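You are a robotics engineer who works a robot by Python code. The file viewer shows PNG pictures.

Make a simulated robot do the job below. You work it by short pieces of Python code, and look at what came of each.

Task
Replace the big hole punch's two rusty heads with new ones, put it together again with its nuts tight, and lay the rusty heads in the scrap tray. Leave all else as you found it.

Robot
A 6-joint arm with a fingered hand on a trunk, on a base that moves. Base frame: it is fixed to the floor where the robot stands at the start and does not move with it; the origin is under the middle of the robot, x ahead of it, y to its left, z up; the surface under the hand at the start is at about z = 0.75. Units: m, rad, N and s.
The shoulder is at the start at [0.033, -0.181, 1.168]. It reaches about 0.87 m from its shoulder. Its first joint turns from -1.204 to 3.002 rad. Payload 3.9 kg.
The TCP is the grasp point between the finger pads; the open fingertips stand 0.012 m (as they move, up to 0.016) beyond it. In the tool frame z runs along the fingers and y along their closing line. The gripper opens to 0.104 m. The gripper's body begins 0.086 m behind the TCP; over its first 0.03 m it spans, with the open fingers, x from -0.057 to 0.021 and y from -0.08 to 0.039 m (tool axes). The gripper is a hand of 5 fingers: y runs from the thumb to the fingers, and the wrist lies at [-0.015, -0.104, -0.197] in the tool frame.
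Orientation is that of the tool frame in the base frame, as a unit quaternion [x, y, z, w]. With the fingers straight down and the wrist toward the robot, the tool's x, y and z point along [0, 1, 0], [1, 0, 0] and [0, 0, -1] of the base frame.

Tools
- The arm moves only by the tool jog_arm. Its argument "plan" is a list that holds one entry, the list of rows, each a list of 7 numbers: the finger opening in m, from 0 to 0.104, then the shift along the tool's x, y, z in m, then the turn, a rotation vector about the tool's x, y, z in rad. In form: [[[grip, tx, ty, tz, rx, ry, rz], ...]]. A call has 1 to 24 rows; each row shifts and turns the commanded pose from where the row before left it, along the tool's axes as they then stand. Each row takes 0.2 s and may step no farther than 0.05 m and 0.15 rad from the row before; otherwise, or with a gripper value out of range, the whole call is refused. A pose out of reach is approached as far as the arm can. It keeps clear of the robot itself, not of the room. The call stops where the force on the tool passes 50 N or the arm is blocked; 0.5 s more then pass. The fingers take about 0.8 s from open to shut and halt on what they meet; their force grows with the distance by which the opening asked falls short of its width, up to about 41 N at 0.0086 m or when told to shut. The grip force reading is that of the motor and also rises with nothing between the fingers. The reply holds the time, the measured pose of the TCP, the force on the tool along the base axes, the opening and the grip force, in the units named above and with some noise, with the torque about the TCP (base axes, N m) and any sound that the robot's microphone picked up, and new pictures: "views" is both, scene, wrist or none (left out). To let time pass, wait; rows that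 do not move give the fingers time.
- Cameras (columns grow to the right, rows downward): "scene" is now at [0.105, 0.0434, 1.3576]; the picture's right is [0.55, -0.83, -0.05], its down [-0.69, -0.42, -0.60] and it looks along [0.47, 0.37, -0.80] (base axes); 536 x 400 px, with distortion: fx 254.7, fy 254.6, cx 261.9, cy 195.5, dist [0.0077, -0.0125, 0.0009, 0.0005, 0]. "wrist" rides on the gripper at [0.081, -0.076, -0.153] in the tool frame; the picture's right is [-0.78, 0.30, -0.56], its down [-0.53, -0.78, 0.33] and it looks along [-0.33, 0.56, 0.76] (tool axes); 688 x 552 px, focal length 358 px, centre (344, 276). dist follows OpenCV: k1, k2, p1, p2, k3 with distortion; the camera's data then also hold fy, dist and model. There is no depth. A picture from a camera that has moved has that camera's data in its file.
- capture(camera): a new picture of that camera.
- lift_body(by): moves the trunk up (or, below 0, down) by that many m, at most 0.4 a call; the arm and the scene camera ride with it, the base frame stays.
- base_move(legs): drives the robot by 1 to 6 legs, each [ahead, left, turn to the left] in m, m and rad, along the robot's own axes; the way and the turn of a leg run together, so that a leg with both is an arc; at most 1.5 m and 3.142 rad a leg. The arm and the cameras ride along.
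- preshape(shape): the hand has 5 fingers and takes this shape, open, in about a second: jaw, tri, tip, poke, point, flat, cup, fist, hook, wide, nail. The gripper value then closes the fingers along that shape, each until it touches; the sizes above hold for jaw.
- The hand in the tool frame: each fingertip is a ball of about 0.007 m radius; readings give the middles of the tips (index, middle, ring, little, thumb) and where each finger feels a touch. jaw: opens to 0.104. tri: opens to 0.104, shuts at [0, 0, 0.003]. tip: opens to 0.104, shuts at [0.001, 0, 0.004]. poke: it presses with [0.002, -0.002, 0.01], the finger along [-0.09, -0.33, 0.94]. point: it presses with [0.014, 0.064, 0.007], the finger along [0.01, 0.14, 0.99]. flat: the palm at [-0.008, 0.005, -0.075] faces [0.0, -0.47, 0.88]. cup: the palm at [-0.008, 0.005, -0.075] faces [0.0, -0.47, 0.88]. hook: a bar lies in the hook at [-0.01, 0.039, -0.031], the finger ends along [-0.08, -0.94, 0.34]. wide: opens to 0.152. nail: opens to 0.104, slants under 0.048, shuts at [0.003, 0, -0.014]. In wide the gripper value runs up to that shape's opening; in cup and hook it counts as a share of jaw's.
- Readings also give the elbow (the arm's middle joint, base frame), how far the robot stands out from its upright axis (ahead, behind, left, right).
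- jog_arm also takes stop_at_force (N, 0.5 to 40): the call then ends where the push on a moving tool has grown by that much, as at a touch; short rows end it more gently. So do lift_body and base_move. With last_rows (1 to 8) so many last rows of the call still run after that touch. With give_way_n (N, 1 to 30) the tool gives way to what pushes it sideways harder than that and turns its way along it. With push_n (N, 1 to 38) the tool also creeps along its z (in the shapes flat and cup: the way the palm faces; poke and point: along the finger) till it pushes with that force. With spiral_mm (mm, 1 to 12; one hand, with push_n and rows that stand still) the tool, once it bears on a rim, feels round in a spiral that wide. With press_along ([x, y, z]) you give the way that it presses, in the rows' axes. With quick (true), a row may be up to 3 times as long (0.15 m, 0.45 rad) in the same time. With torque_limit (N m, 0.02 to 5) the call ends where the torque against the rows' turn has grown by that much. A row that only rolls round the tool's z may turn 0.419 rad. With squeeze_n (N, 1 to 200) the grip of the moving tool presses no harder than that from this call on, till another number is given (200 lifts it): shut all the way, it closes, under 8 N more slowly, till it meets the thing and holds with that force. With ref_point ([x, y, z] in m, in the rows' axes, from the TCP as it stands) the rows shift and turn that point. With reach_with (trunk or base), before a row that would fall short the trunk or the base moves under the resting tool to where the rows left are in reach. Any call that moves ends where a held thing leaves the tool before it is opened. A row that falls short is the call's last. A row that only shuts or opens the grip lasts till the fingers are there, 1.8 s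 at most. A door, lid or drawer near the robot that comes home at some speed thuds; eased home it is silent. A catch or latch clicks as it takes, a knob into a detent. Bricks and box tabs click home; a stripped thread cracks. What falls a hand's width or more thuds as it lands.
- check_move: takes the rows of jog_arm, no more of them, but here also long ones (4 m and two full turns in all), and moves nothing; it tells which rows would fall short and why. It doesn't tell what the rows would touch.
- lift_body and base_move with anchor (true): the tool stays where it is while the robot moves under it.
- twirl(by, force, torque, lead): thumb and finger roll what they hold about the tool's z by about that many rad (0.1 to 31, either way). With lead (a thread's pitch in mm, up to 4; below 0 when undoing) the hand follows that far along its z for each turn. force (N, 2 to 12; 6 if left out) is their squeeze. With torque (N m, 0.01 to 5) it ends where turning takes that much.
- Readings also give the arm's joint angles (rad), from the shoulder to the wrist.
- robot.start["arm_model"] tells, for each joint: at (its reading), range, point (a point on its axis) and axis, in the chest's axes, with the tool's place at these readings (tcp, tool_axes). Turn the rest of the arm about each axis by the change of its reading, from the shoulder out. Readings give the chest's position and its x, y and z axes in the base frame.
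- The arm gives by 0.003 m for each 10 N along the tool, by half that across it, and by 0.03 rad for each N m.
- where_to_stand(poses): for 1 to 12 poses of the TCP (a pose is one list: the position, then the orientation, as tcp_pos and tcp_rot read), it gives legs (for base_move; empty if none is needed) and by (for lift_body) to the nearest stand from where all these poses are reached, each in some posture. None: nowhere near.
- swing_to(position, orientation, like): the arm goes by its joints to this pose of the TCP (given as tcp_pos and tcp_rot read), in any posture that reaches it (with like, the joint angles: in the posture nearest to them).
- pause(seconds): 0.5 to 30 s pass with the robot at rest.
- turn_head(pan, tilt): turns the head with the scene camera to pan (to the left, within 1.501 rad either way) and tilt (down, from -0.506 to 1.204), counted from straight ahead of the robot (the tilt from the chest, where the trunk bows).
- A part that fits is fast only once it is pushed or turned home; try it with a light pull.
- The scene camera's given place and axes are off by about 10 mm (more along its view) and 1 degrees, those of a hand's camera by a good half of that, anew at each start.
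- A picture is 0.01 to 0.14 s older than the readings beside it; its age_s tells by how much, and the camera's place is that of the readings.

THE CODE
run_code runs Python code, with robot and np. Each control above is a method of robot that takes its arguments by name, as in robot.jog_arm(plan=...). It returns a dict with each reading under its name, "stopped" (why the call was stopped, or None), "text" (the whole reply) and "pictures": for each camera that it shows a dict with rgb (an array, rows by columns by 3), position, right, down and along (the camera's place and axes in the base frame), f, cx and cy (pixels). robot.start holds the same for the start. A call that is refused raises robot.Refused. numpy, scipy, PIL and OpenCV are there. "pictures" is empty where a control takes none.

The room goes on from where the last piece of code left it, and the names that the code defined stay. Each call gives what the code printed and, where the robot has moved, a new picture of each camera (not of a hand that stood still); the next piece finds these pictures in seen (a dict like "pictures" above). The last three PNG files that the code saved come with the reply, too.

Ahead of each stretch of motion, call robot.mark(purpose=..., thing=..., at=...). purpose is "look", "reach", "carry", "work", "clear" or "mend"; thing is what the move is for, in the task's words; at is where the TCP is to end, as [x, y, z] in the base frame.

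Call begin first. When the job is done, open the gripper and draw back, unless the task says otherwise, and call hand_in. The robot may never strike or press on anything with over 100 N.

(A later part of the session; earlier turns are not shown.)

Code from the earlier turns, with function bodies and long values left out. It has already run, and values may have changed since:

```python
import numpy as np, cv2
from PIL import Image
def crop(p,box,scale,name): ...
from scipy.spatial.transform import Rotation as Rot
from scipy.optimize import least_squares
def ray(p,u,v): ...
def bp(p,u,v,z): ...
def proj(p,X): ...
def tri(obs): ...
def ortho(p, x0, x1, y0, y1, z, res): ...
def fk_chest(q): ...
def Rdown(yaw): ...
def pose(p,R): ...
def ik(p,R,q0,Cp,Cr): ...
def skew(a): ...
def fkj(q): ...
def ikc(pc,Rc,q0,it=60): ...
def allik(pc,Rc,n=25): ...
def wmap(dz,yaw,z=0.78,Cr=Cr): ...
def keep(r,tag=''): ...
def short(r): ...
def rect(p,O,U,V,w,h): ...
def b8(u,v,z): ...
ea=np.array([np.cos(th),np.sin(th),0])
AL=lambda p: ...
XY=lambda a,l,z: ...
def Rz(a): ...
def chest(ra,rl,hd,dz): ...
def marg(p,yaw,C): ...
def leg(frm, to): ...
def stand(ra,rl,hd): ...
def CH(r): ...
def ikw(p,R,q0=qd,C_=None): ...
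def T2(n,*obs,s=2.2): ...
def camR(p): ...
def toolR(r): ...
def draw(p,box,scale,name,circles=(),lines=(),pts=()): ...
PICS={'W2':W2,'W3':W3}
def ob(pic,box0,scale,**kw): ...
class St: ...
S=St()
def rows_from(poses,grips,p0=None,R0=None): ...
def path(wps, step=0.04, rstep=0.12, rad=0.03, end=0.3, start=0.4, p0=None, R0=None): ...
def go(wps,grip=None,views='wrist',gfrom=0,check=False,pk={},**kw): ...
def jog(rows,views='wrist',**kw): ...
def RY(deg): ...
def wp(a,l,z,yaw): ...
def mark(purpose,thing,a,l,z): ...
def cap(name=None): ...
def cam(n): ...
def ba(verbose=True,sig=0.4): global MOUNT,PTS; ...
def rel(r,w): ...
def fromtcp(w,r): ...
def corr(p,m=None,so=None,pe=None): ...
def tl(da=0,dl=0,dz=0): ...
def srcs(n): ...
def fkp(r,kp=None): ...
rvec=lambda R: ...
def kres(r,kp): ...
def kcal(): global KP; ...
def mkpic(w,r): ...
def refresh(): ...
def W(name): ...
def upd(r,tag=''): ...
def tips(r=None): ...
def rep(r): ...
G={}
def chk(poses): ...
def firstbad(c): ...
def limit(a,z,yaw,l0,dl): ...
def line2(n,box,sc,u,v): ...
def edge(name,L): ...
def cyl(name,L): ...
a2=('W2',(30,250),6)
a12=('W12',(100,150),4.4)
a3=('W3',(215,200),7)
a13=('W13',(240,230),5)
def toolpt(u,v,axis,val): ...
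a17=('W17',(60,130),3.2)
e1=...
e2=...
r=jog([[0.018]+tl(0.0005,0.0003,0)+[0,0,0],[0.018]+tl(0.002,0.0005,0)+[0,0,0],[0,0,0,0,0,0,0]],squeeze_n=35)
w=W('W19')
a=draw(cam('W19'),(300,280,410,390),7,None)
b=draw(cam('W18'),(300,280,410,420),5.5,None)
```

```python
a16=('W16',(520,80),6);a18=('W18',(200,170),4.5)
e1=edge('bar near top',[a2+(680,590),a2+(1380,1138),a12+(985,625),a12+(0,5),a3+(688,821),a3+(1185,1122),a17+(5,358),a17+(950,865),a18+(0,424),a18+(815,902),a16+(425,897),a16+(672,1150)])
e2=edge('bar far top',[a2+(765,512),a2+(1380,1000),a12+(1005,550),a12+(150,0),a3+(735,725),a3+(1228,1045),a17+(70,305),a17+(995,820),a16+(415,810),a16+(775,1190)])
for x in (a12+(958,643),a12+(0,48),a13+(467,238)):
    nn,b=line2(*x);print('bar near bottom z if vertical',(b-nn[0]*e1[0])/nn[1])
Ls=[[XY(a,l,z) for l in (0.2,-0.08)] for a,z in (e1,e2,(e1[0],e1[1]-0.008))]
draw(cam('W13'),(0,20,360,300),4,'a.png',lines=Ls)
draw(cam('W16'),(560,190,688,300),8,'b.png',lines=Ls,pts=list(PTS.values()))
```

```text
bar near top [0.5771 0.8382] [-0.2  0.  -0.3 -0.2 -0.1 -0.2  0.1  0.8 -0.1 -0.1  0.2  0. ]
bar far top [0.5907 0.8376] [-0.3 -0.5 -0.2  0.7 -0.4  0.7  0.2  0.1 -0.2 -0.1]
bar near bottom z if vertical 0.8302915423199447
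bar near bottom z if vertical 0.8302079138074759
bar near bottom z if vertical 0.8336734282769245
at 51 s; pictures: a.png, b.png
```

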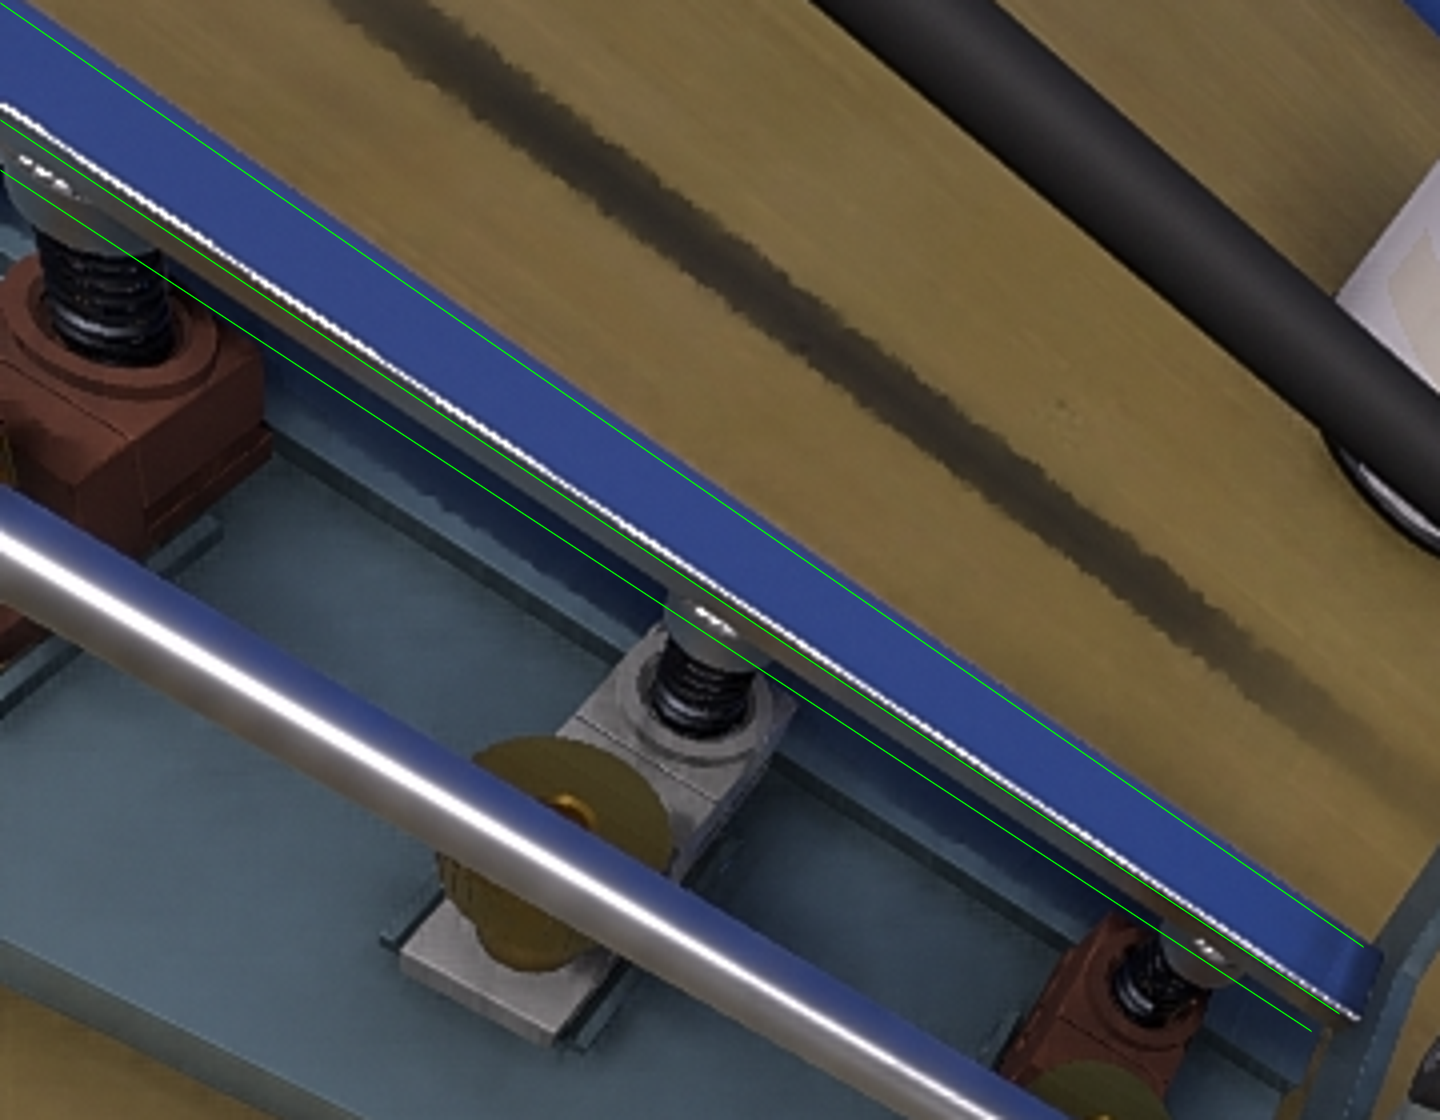

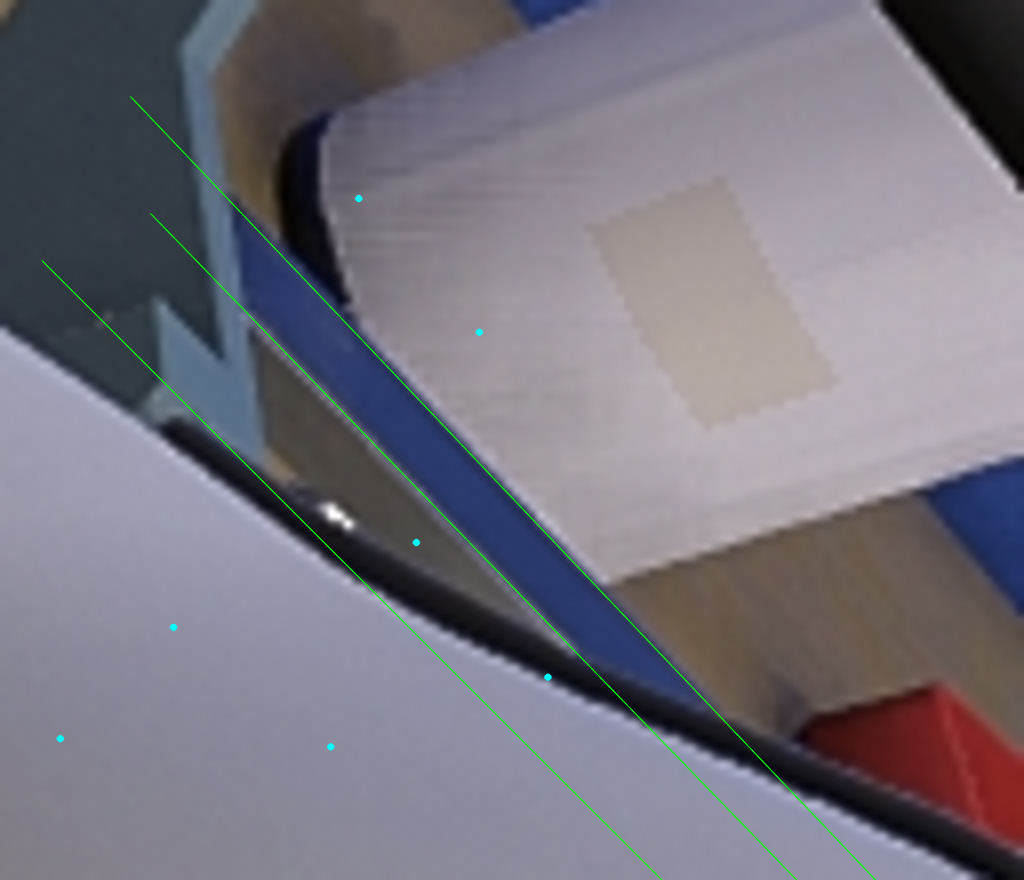

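```python
for x in (0.003,0.006,0.008): print(x,'index',toolpt(300+325/7,280+328/7,0,x),'DIP',toolpt(300+388/7,280+98/7,0,x+0.008),'| open: tip',toolpt(300+(1003-770)/5.5,280+115/5.5,0,x),'DIP',toolpt(200+678/4.5,170+457/4.5,0,x+0.008))
print('thumb IP now',toolpt(300+312/7,280+525/7,0,0.010),'open',toolpt(300+(955-770)/5.5,280+607/5.5,0,0.010))
print('cap grip thumb IP',toolpt(240+474/5,230+780/5,0,0.010),'DIP',toolpt(240+615/5,230+258/5,0,0.008))
```

```text
0.003 index [0.003  0.0071 0.0005] DIP [ 0.011   0.0183 -0.013 ] | open: tip [0.003  0.0288 0.0161] DIP [0.011  0.0393 0.0017]
0.006 index [ 0.006   0.0039 -0.0053] DIP [ 0.014   0.0143 -0.0189] | open: tip [0.006  0.0248 0.0096] DIP [ 0.014   0.0344 -0.0049]
0.008 index [ 0.008   0.0018 -0.0092] DIP [ 0.016   0.0116 -0.0228] | open: tip [0.008  0.0221 0.0053] DIP [ 0.016   0.0311 -0.0093]
thumb IP now [ 0.01   -0.0164 -0.0199] open [ 0.01   -0.0325 -0.0202]
cap grip thumb IP [ 0.01   -0.0306 -0.02  ] DIP [ 0.008   0.029  -0.0108]
at 51 s; pictures: none, as the robot has not moved
```

```python
mark('mend','lever',0.5845,0.06,0.8345)
r=jog([[0.025,0,0,0,0,0,0]],views=None)
r=go([wp(0.5832,0.06,0.8345,0)],pk=dict(step=0.003,start=1,end=1),views=None);print(r['fingertips'])
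r=jog([[0.018]+tl(0.0012,0,0)+[0,0,0],[0,0,0,0,0,0,0]],squeeze_n=28)
print(r['fingertips'])
w=W('W20')
draw(w,(260,240,440,420),6,'a.png',lines=[[XY(e[0],l,e[1]) for l in (0.2,-0.08)] for e in (e1,e2)],pts=list(PTS.values()))
```

```text
t 53.1 stop None | al [0.5849 0.0606 0.8401] d [0.  1.1 1. ] yaw -0.1 tilt [-0.004 -0.004] F [-5.4  1.5  0.2] T [-0.04 -0.16  0.02] w 0.0248 gf 0.0 q [0.227, 0.829, 0.0, 1.492, 0.707, -1.07, 0.176]
   > mean force: [-2.56, -0.43, 0.65]
   > touch: [-, [-0.0093, 0.0537, -0.0298], -, -, -]
t 54.0 stop None | al [0.5841 0.0598 0.8321] d [-0.9 -0.3 -0. ] yaw -0.1 tilt [0.006 0.005] F [-1.4 -0.2  0.9] T [ 0.02 -0.04 -0.02] w 0.0253 gf 0.1 q [0.209, 0.831, 0.0, 1.482, 0.719, -1.033, 0.173]
   > touch: [-, [-0.0088, 0.0572, -0.0348], -, -, -]
[[0.0088, 0.0196, 0.004], [-0.0073, 0.0221, 0.0036], [-0.0258, -0.0074, -0.0555], [-0.036, -0.0084, -0.0609], [0.001, -0.0212, 0.0024]]
t 55.1 stop None | al [0.5843 0.0606 0.8324] d [-1.4 -0.8 -0.3] yaw -0.0 tilt [0.003 0.007] F [-4.1  0.9  0.1] T [ 0.02 -0.06 -0.02] w 0.0152 gf 28.2 q [0.216, 0.827, 0.0, 1.478, 0.719, -1.04, 0.168]
   > touch: [[0.0098, 0.0082, 0.0026], [-0.0102, 0.0074, 0.0015], -, -, [-0.0001, -0.0058, 0.0006]]
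[[0.0088, 0.0126, 0.0021], [-0.0095, 0.0125, 0.0019], [-0.0247, -0.007, -0.0625], [-0.0356, -0.0081, -0.0674], [0.0, -0.0111, 0.0005]]
at 55 s; pictures: scene, wrist, a.png
```

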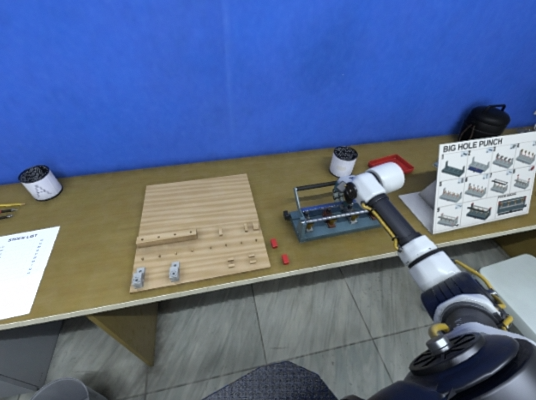

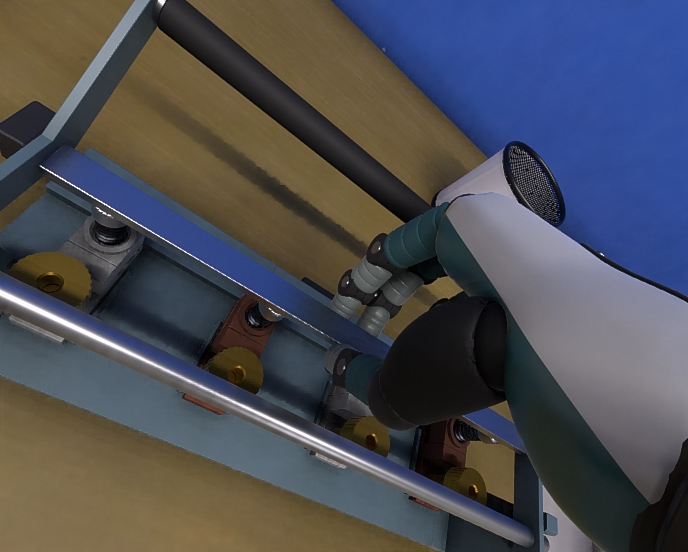

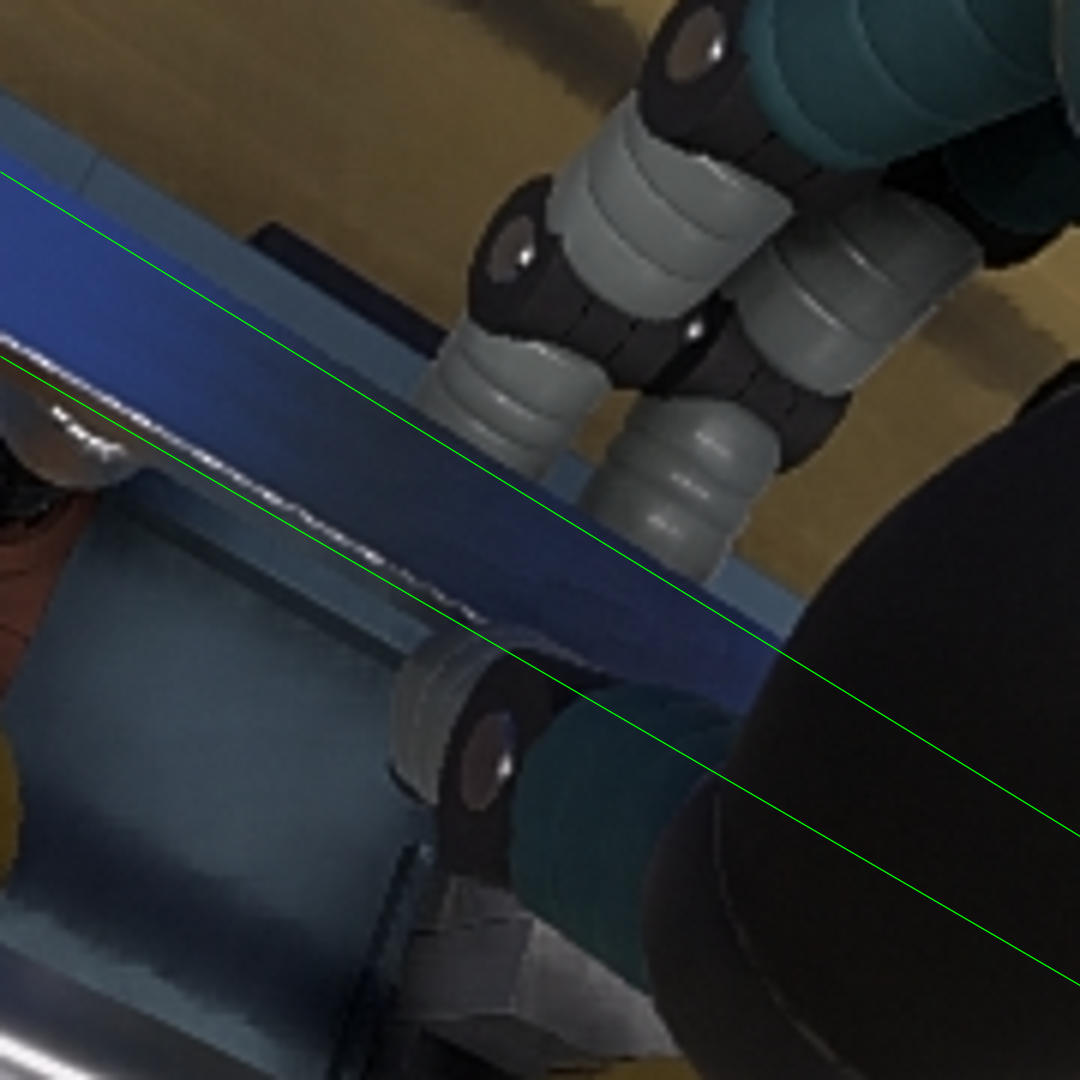

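```python
G['lever']=(S.p.copy(),S.R.copy())
mark('carry','lever',0.584,0.06,0.865)
r=jog([[0]+tl(da,0,k)+[0,0,0] for da,k in ((-0.0004,0.002),(-0.0003,0.003),(0,0.005),(0,0.008),(0,0.008),(0,0.005),(0,0),(0,0))],stop_at_force=16)
print(r['fingertips'])
w=W('W21')
draw(w,(0,0,688,552),2,'a.png',lines=[[XY(e[0],l,e[1])+S.p-G['lever'][0] for l in (0.2,-0.08)] for e in (e1,e2)],pts=list(PTS.values()))
```

```text
t 57.0 stop None | al [0.5849 0.062  0.8642] d [-0.2 -1.8 -0.4] yaw -0.0 tilt [0.004 0.006] F [ 0.1 -0.1 -5.8] T [-0.02 -0.03 -0.02] w 0.0144 gf 28.0 q [0.213, 0.887, 0.0, 1.548, 0.752, -1.089, 0.22]
   > mean force: [0.17, 0.17, -5.68]
   > touch: [[0.0092, 0.0083, 0.0023], [-0.0098, 0.0078, 0.0024], -, -, [-0.0002, -0.0058, 0.0012]]
[[0.0082, 0.0114, 0.0032], [-0.0096, 0.0129, 0.002], [-0.0246, -0.0043, -0.0665], [-0.0372, -0.0046, -0.0709], [0.0, -0.0111, 0.0005]]
at 57 s; pictures: scene, wrist, a.png
```

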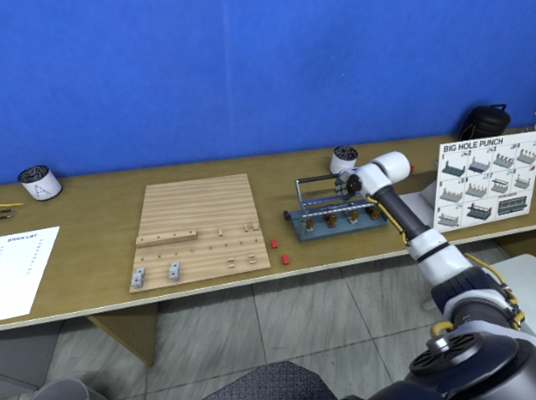

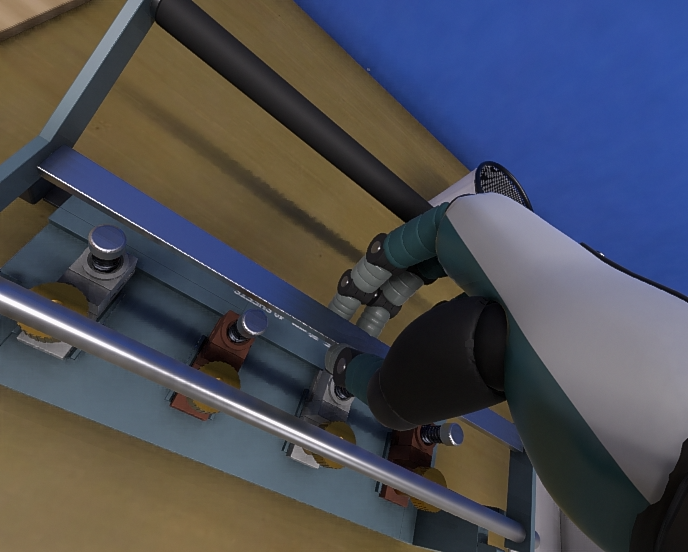

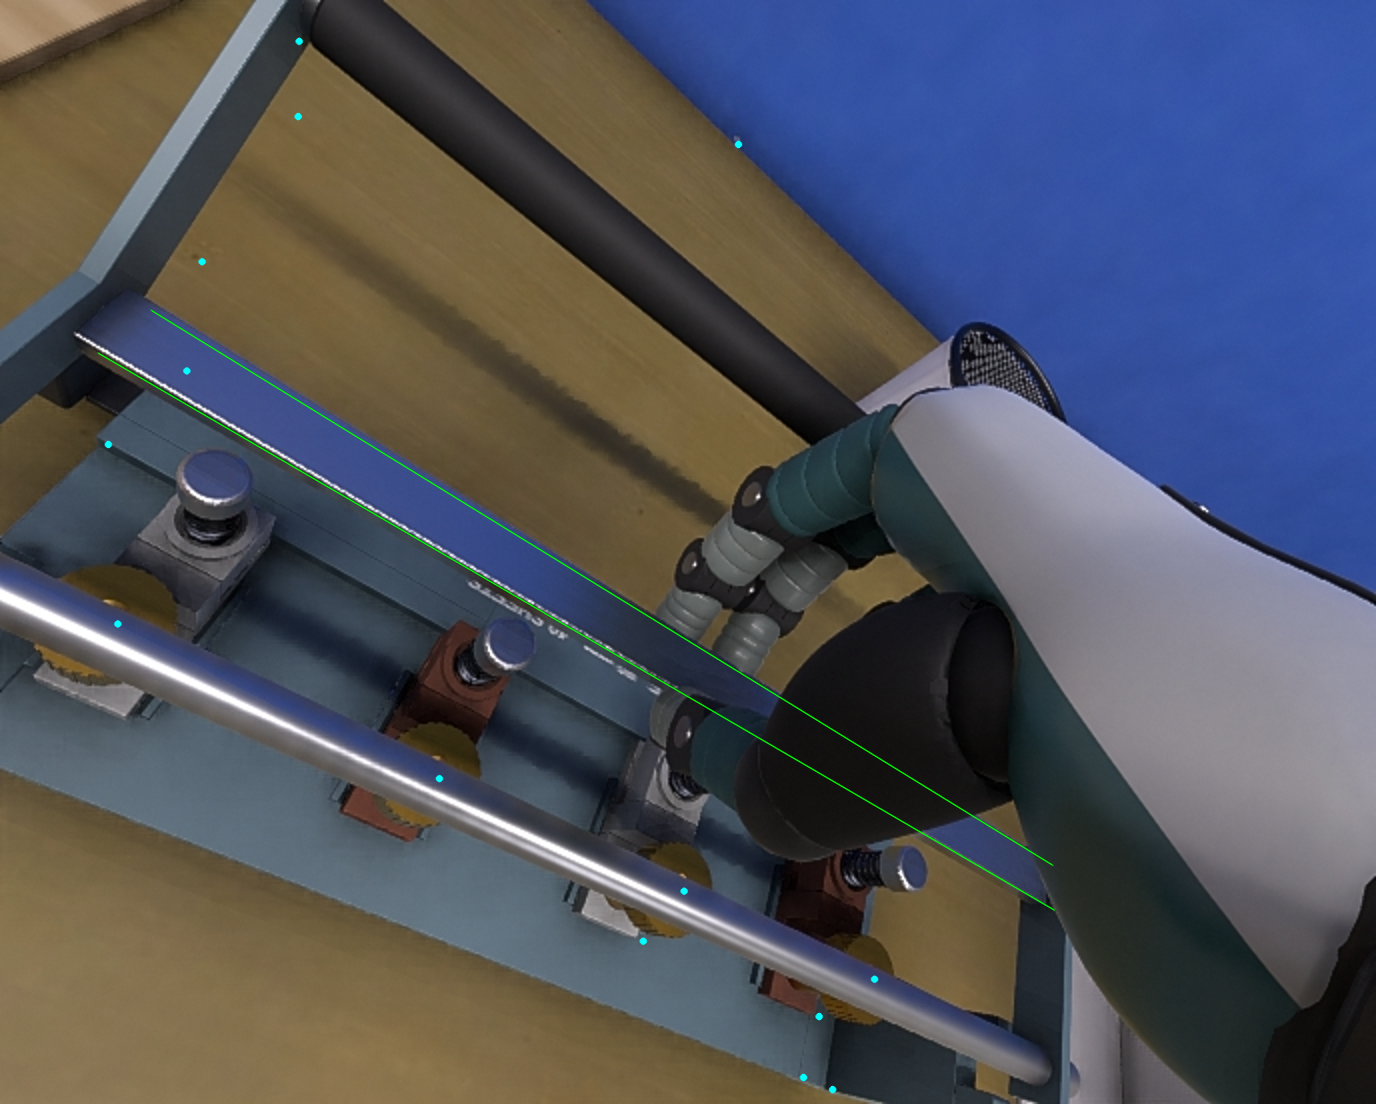

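```python
Rl=Rot.from_rotvec(ea*np.radians(2.7)).as_matrix()@RY(0)
wps=[wp(0.588,0.065,0.885,0),(XY(0.705,0.301,0.875),Rl),(XY(0.705,0.301,0.777),Rl)]
ps=path(wps,rad=0.04,step=0.028,start=0.3,end=0.25);c=chk(ps);print(len(ps),c['text'][:100])
if firstbad(c) is None:
    mark('carry','lever',0.705,0.301,0.76)
    r=go(wps,pk=dict(rad=0.04,step=0.028,start=0.3,end=0.25))
    w=W('W22')
    edge_=[PTS['boardFR'],PTS['boardBR']]
    draw(w,(0,0,688,552),2,'a.png',lines=[edge_],pts=list(PTS.values()))
```

```text
16 every row is in reach
fingertips at the last pose, as now bent (base frame): [[0.619, 0.472, 0.773],
t 61.3 stop None | al [0.7015 0.299  0.7748] d [0.8 0.4 0.8] yaw 0.2 tilt [-0.004  0.04 ] F [ 0.3 -0.3 -6.1] T [ 0.06 -0.02  0.02] w 0.0145 gf 27.7 q [0.742, 0.157, 0.0, 0.88, 0.077, -0.941, 0.136]
   > touch: [[0.0081, 0.0084, 0.0036], [-0.0098, 0.0081, 0.0022], -, -, [0.0, -0.0055, 0.0008]]
at 61 s; pictures: scene, wrist, a.png
```

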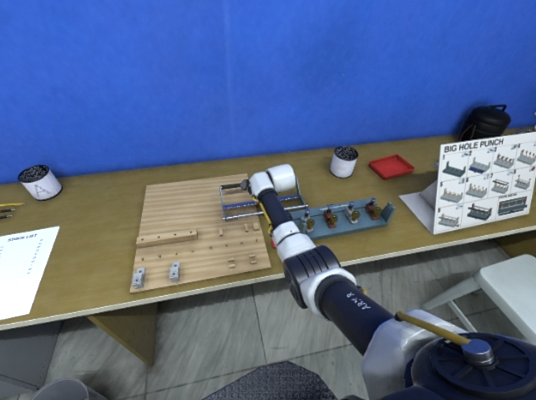

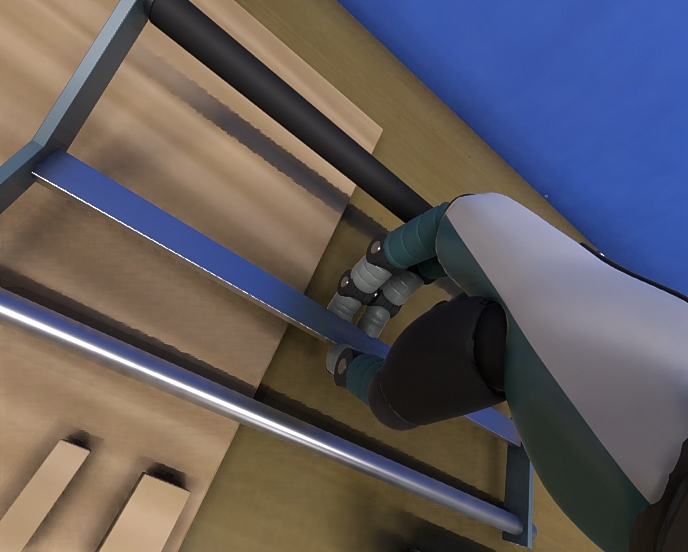

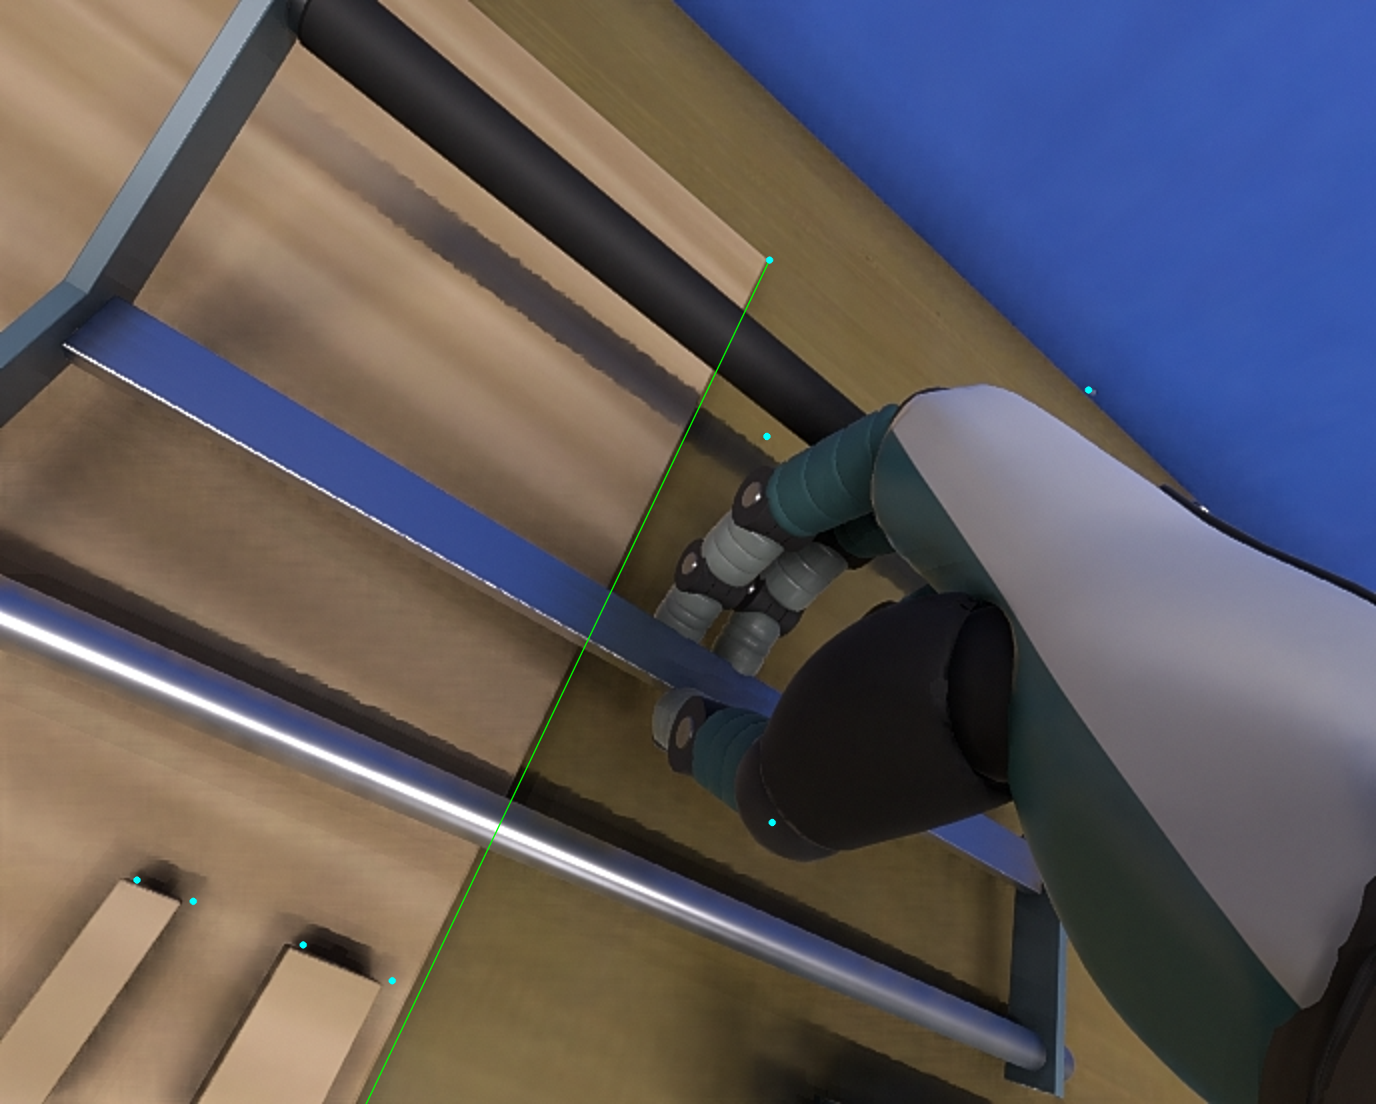

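```python
r=jog([[0]+tl(0.003,0.003,-0.004)+[0,0,0]]+[[0]+tl(0,0,-0.0025)+[0,0,0]]*7,stop_at_force=4.5)
w=W('W23');print(r['fingertips'])
draw(w,(0,0,688,552),1.6,'a.png')
```

```text
t 63.4 stop stopped in row 8: the force on the tool changed by as much as was asked; the commanded pose now lies on the row's line, as far along as the tool got | al [0.7044 0.3017 0.7598] d [ 0.6 -0.1  1.3] yaw 0.1 tilt [-0.008  0.04 ] F [-0.9  0.8 -3.1] T [ 0.04  0.03 -0.04] w 0.0146 gf 27.7 q [0.771, 0.148, 0.0, 0.782, 0.07, -0.876, 0.133]
   > touch: [[0.0074, 0.0081, 0.0031], [-0.0095, 0.0073, 0.0021], -, -, [-0.0003, -0.0057, 0.0012]]
   > stopped in row 8: the force on the tool changed by as much as was asked; the commanded pose now lies on the row's line, as far along as the tool got
[[0.007, 0.012, 0.0029], [-0.0101, 0.0115, 0.0022], [-0.0246, -0.0043, -0.0665], [-0.0372, -0.0046, -0.0709], [0.0, -0.0111, 0.0005]]
at 63 s; pictures: scene, wrist, a.png
```

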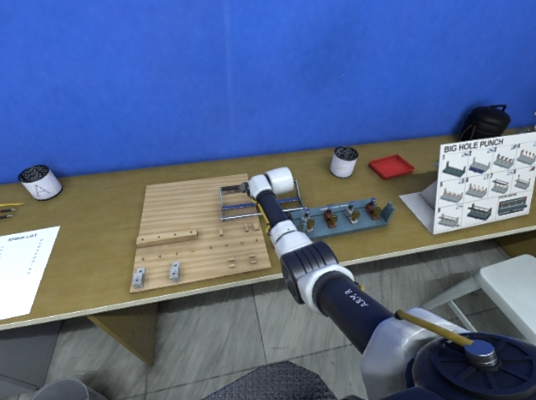

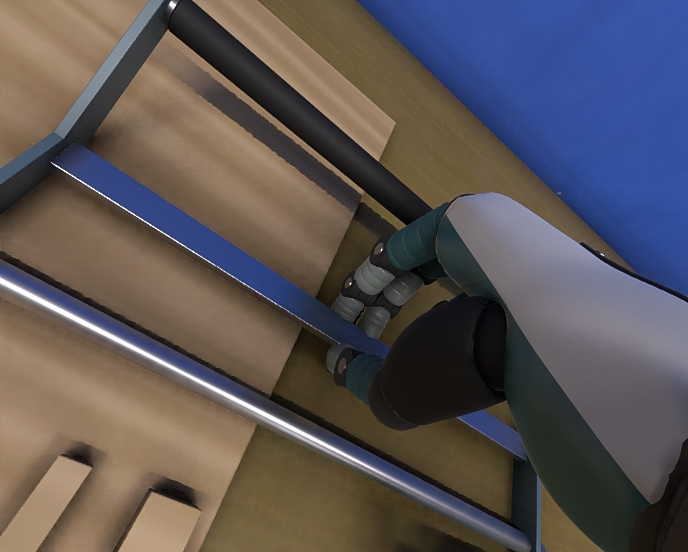

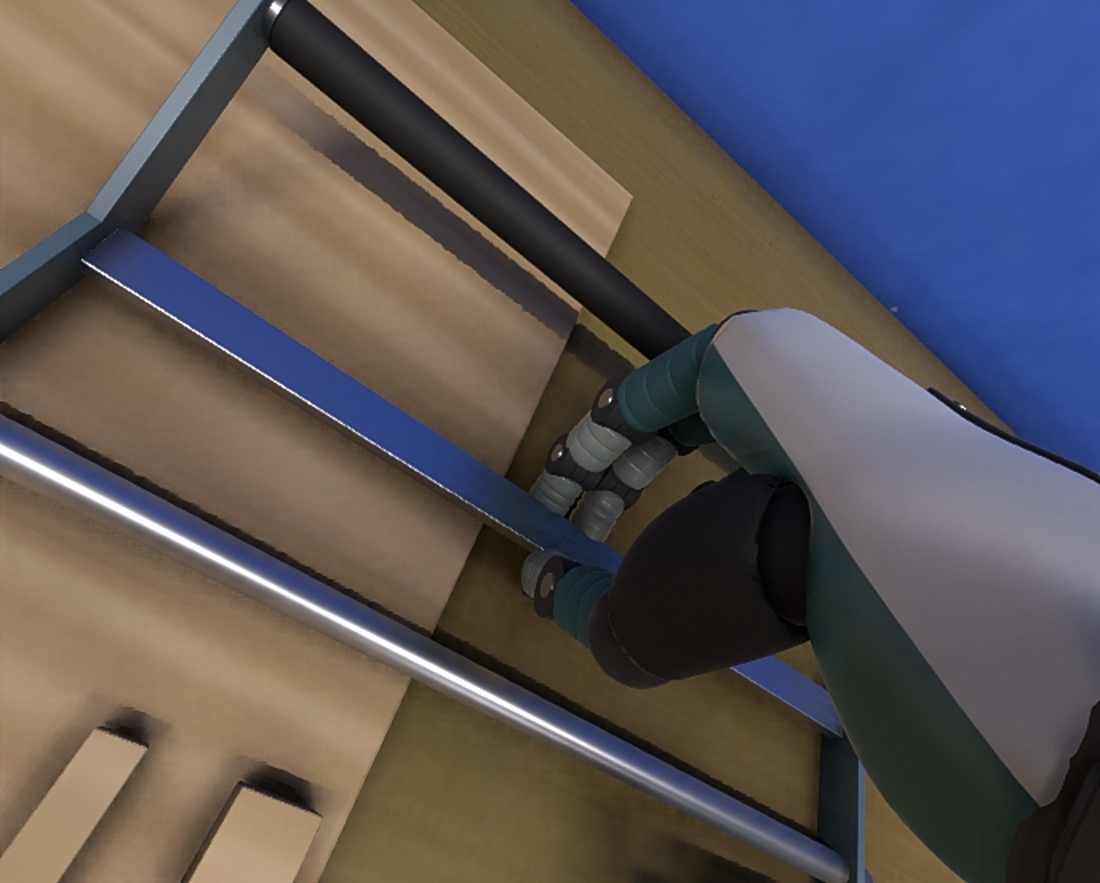

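```python
def bpa(c,u,v,a):
    o,d=ray(c,u,v);o=AL(o);d=AL(d);return o+d*(a-o[0])/d[0]
print('seated L',bpa(cam('W2'),30+680/6,250+590/6,e1[0]),AL(bp(cam('W17'),60+5/3.2,130+358/3.2,e1[1])),'R',AL(bp(cam('W12'),100+985/4.4,150+625/4.4,e1[1])))
def barpose(n,L,R_,mid):
    c=cam(n);o,dl=ray(c,*L);_,dr=ray(c,*R_);p,R=fkp(PICS[n]['r'])
    def f(x):
        A=o+x[0]*dl;B=o+x[1]*dr;m=R.T@((A+B)/2-p)
        return [np.linalg.norm(A-B)-0.2815,(m[1]-mid[1]),0.5*(m[2]-mid[2])]
    x=least_squares(f,[0.2,0.3]).x;A=AL(o+x[0]*dl);B=AL(o+x[1]*dr)
    print(n,A,B,'roll %.1f yaw %.1f'%(np.degrees((A[2]-B[2])/0.2815),np.degrees((B[0]-A[0])/0.2815)),'mid in tool',R.T@(o+(x[0]*dl+x[1]*dr)/2-p),np.round(f(x),4))
mid=[0,-0.0065,-0.0058]
barpose('W21',(75/2,335/2),(1043/2,905/2),mid)
barpose('W22',(64/2,344/2),(1039/2,892/2),mid)
barpose('W23',(82/1.6,262/1.6),(840/1.6,738/1.6),mid)
draw(cam('W23'),(440,390,600,552),6,'a.png');draw(cam('W23'),(270,270,410,400),6,'b.png')
```

```text
seated L [0.5771 0.2021 0.839 ] [0.577  0.2022 0.8382] R [ 0.5775 -0.0826  0.8382]
W21 [0.578  0.2053 0.871 ] [ 0.5783 -0.0762  0.868 ] roll 0.6 yaw 0.0 mid in tool [ 0.0026 -0.0068 -0.0053] [-0.     -0.0003  0.0002]
W22 [0.6904 0.4406 0.7894] [0.6995 0.1598 0.7717] roll 3.6 yaw 1.8 mid in tool [ 0.0014 -0.0066 -0.0057] [ 0.     -0.0001  0.0001]
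W23 [0.702  0.4436 0.7699] [0.6935 0.1623 0.7606] roll 1.9 yaw -1.7 mid in tool [ 0.0015 -0.0067 -0.0054] [-0.     -0.0002  0.0002]
at 63 s; pictures: a.png, b.png
```

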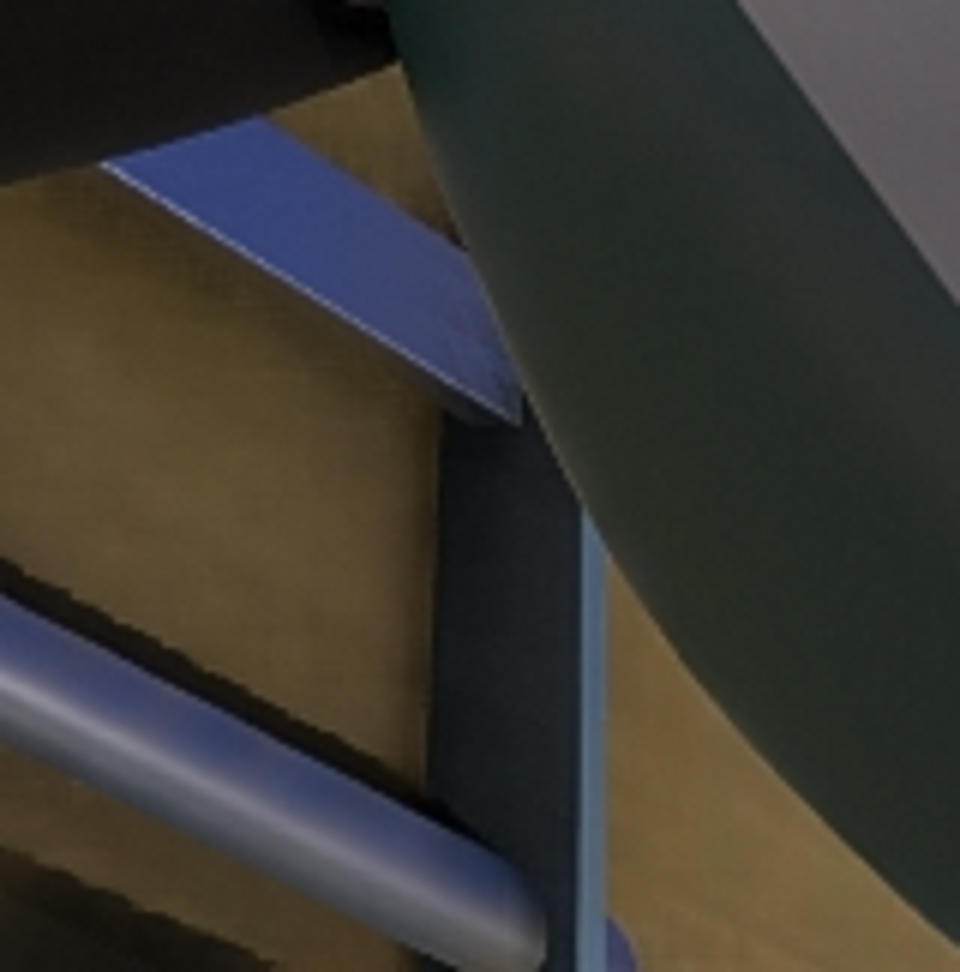

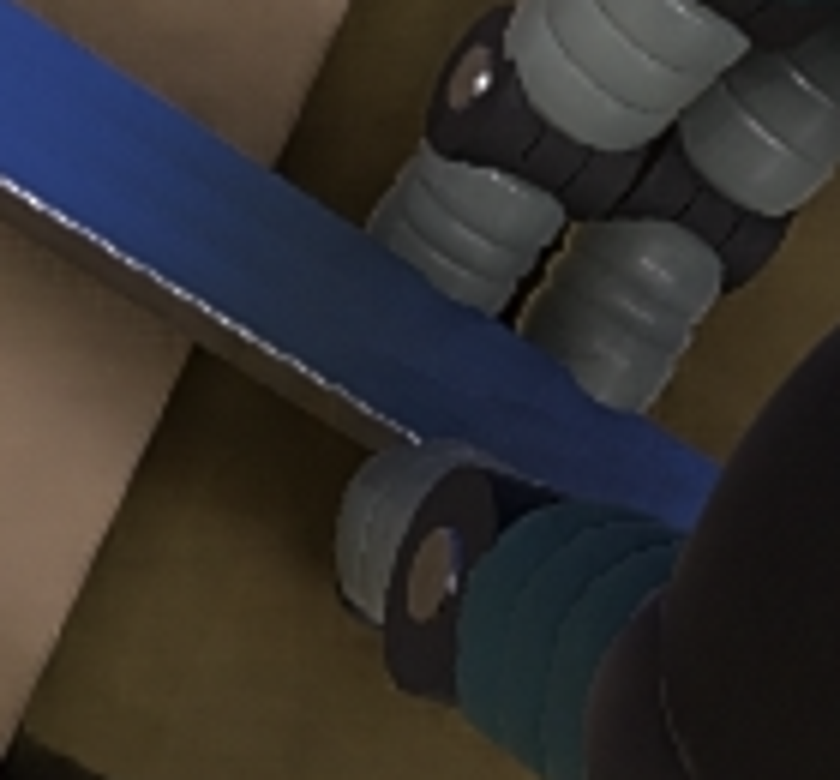

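```python
G['lever_park']=(S.p.copy(),S.R.copy())
mark('clear','lever',0.704,0.3015,0.83)
r=jog([[0.022,0,0,0,0,0,0]]);w=W('W24');print(r['fingertips'])
draw(w,(0,0,688,552),1.6,'a.png')
```

```text
t 64.5 stop None | al [0.7048 0.3017 0.7609] d [-0.3 -0.5 -0. ] yaw 0.2 tilt [-0.003  0.04 ] F [ 0.6 -0.2 -0.4] T [ 0.01  0.03 -0.02] w 0.0217 gf 0.1 q [0.77, 0.148, 0.0, 0.785, 0.07, -0.874, 0.133]
   > mean force: [-0.11, 0.29, -0.92]
[[0.0083, 0.0159, 0.0044], [-0.0089, 0.016, 0.0025], [-0.0254, -0.0064, -0.0603], [-0.0359, -0.007, -0.067], [0.0008, -0.0161, 0.0022]]
at 64 s; pictures: scene, wrist, a.png
```

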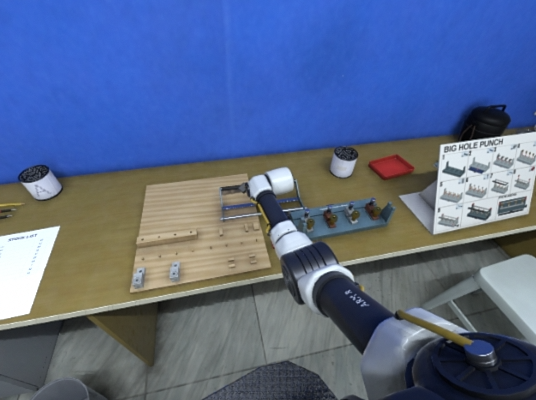

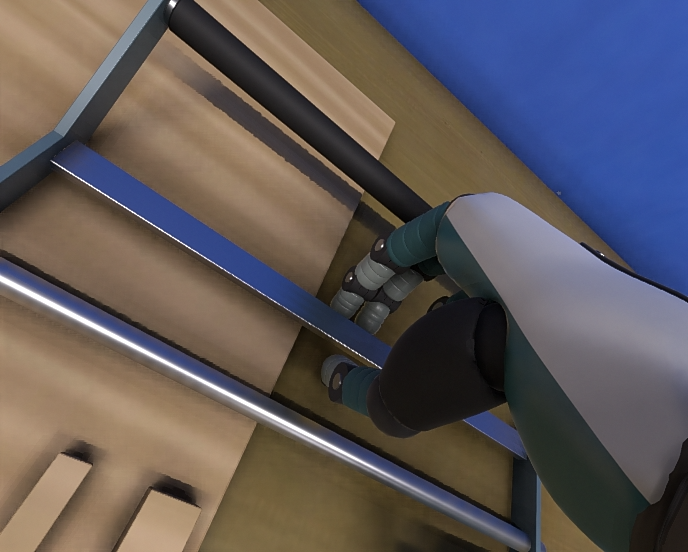

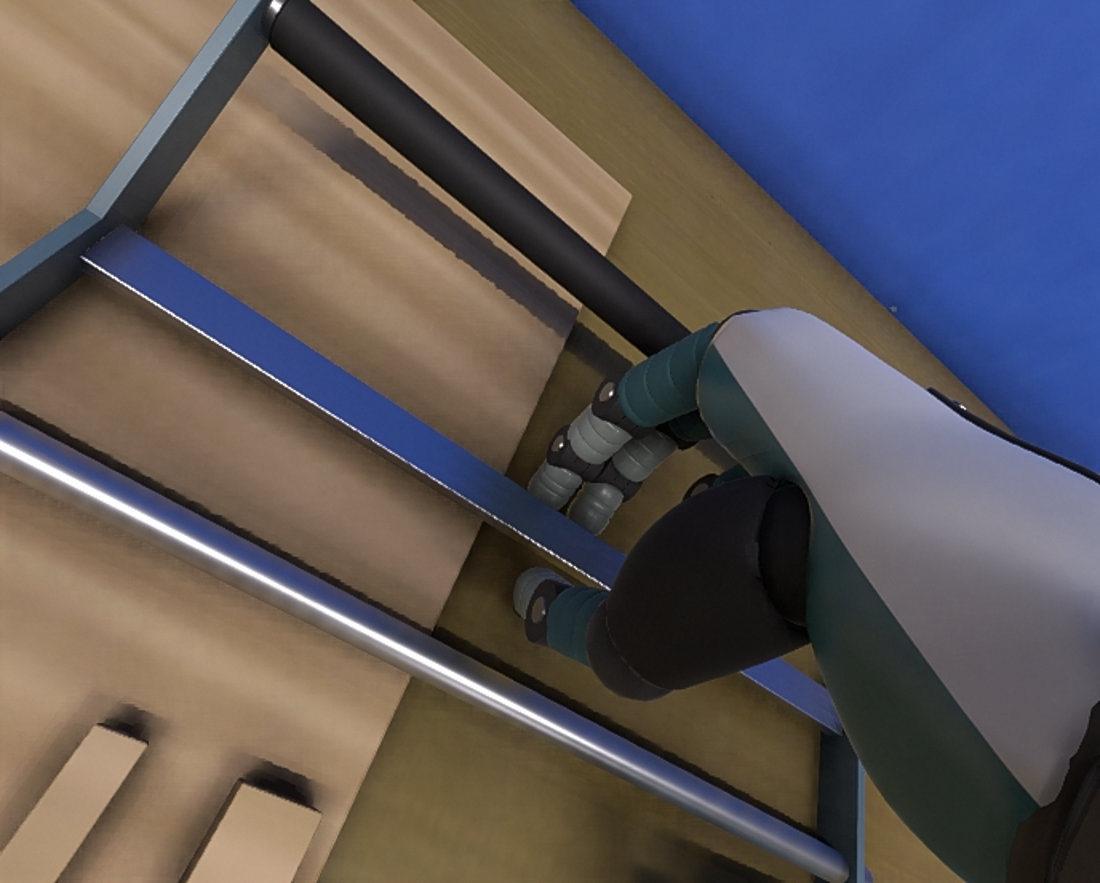

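```python
mark('reach','pin of the left rusty head',0.584,0.10,0.832)
r=go([wp(0.7045,0.3017,0.83,0),wp(0.66,0.22,0.875,0),wp(0.584,0.10,0.875,0)],pk=dict(rad=0.03),views=None)
r=upd(robot.preshape(shape='tip'));S.grip=0.104;rep(r)
w=W('W25')
draw(w,(0,180,420,500),3.6,'a.png',pts=list(PTS.values()))
draw(w,(360,400,560,552),5,'b.png',pts=list(PTS.values()))
```

```text
t 67.3 stop None | al [0.586  0.1002 0.8752] d [-1.3 -1.6  0.2] yaw 0.3 tilt [0.    0.009] F [-0.2 -0.8 -0.5] T [ 0.03 -0.02  0.  ] w 0.0232 gf 0.0 q [0.239, 0.82, 0.0, 1.639, 0.668, -1.187, 0.274]
t 68.2 stop None | al [0.5856 0.1    0.875 ] d [-0.8 -1.3  0.5] yaw 0.3 tilt [-0.002  0.008] F [ 0.4 -0.2 -0.8] T [ 0.01  0.01 -0.02] w 0.0965 gf 0.0 q [0.239, 0.82, 0.0, 1.639, 0.668, -1.189, 0.274]
at 68 s; pictures: scene, wrist, a.png, b.png
```

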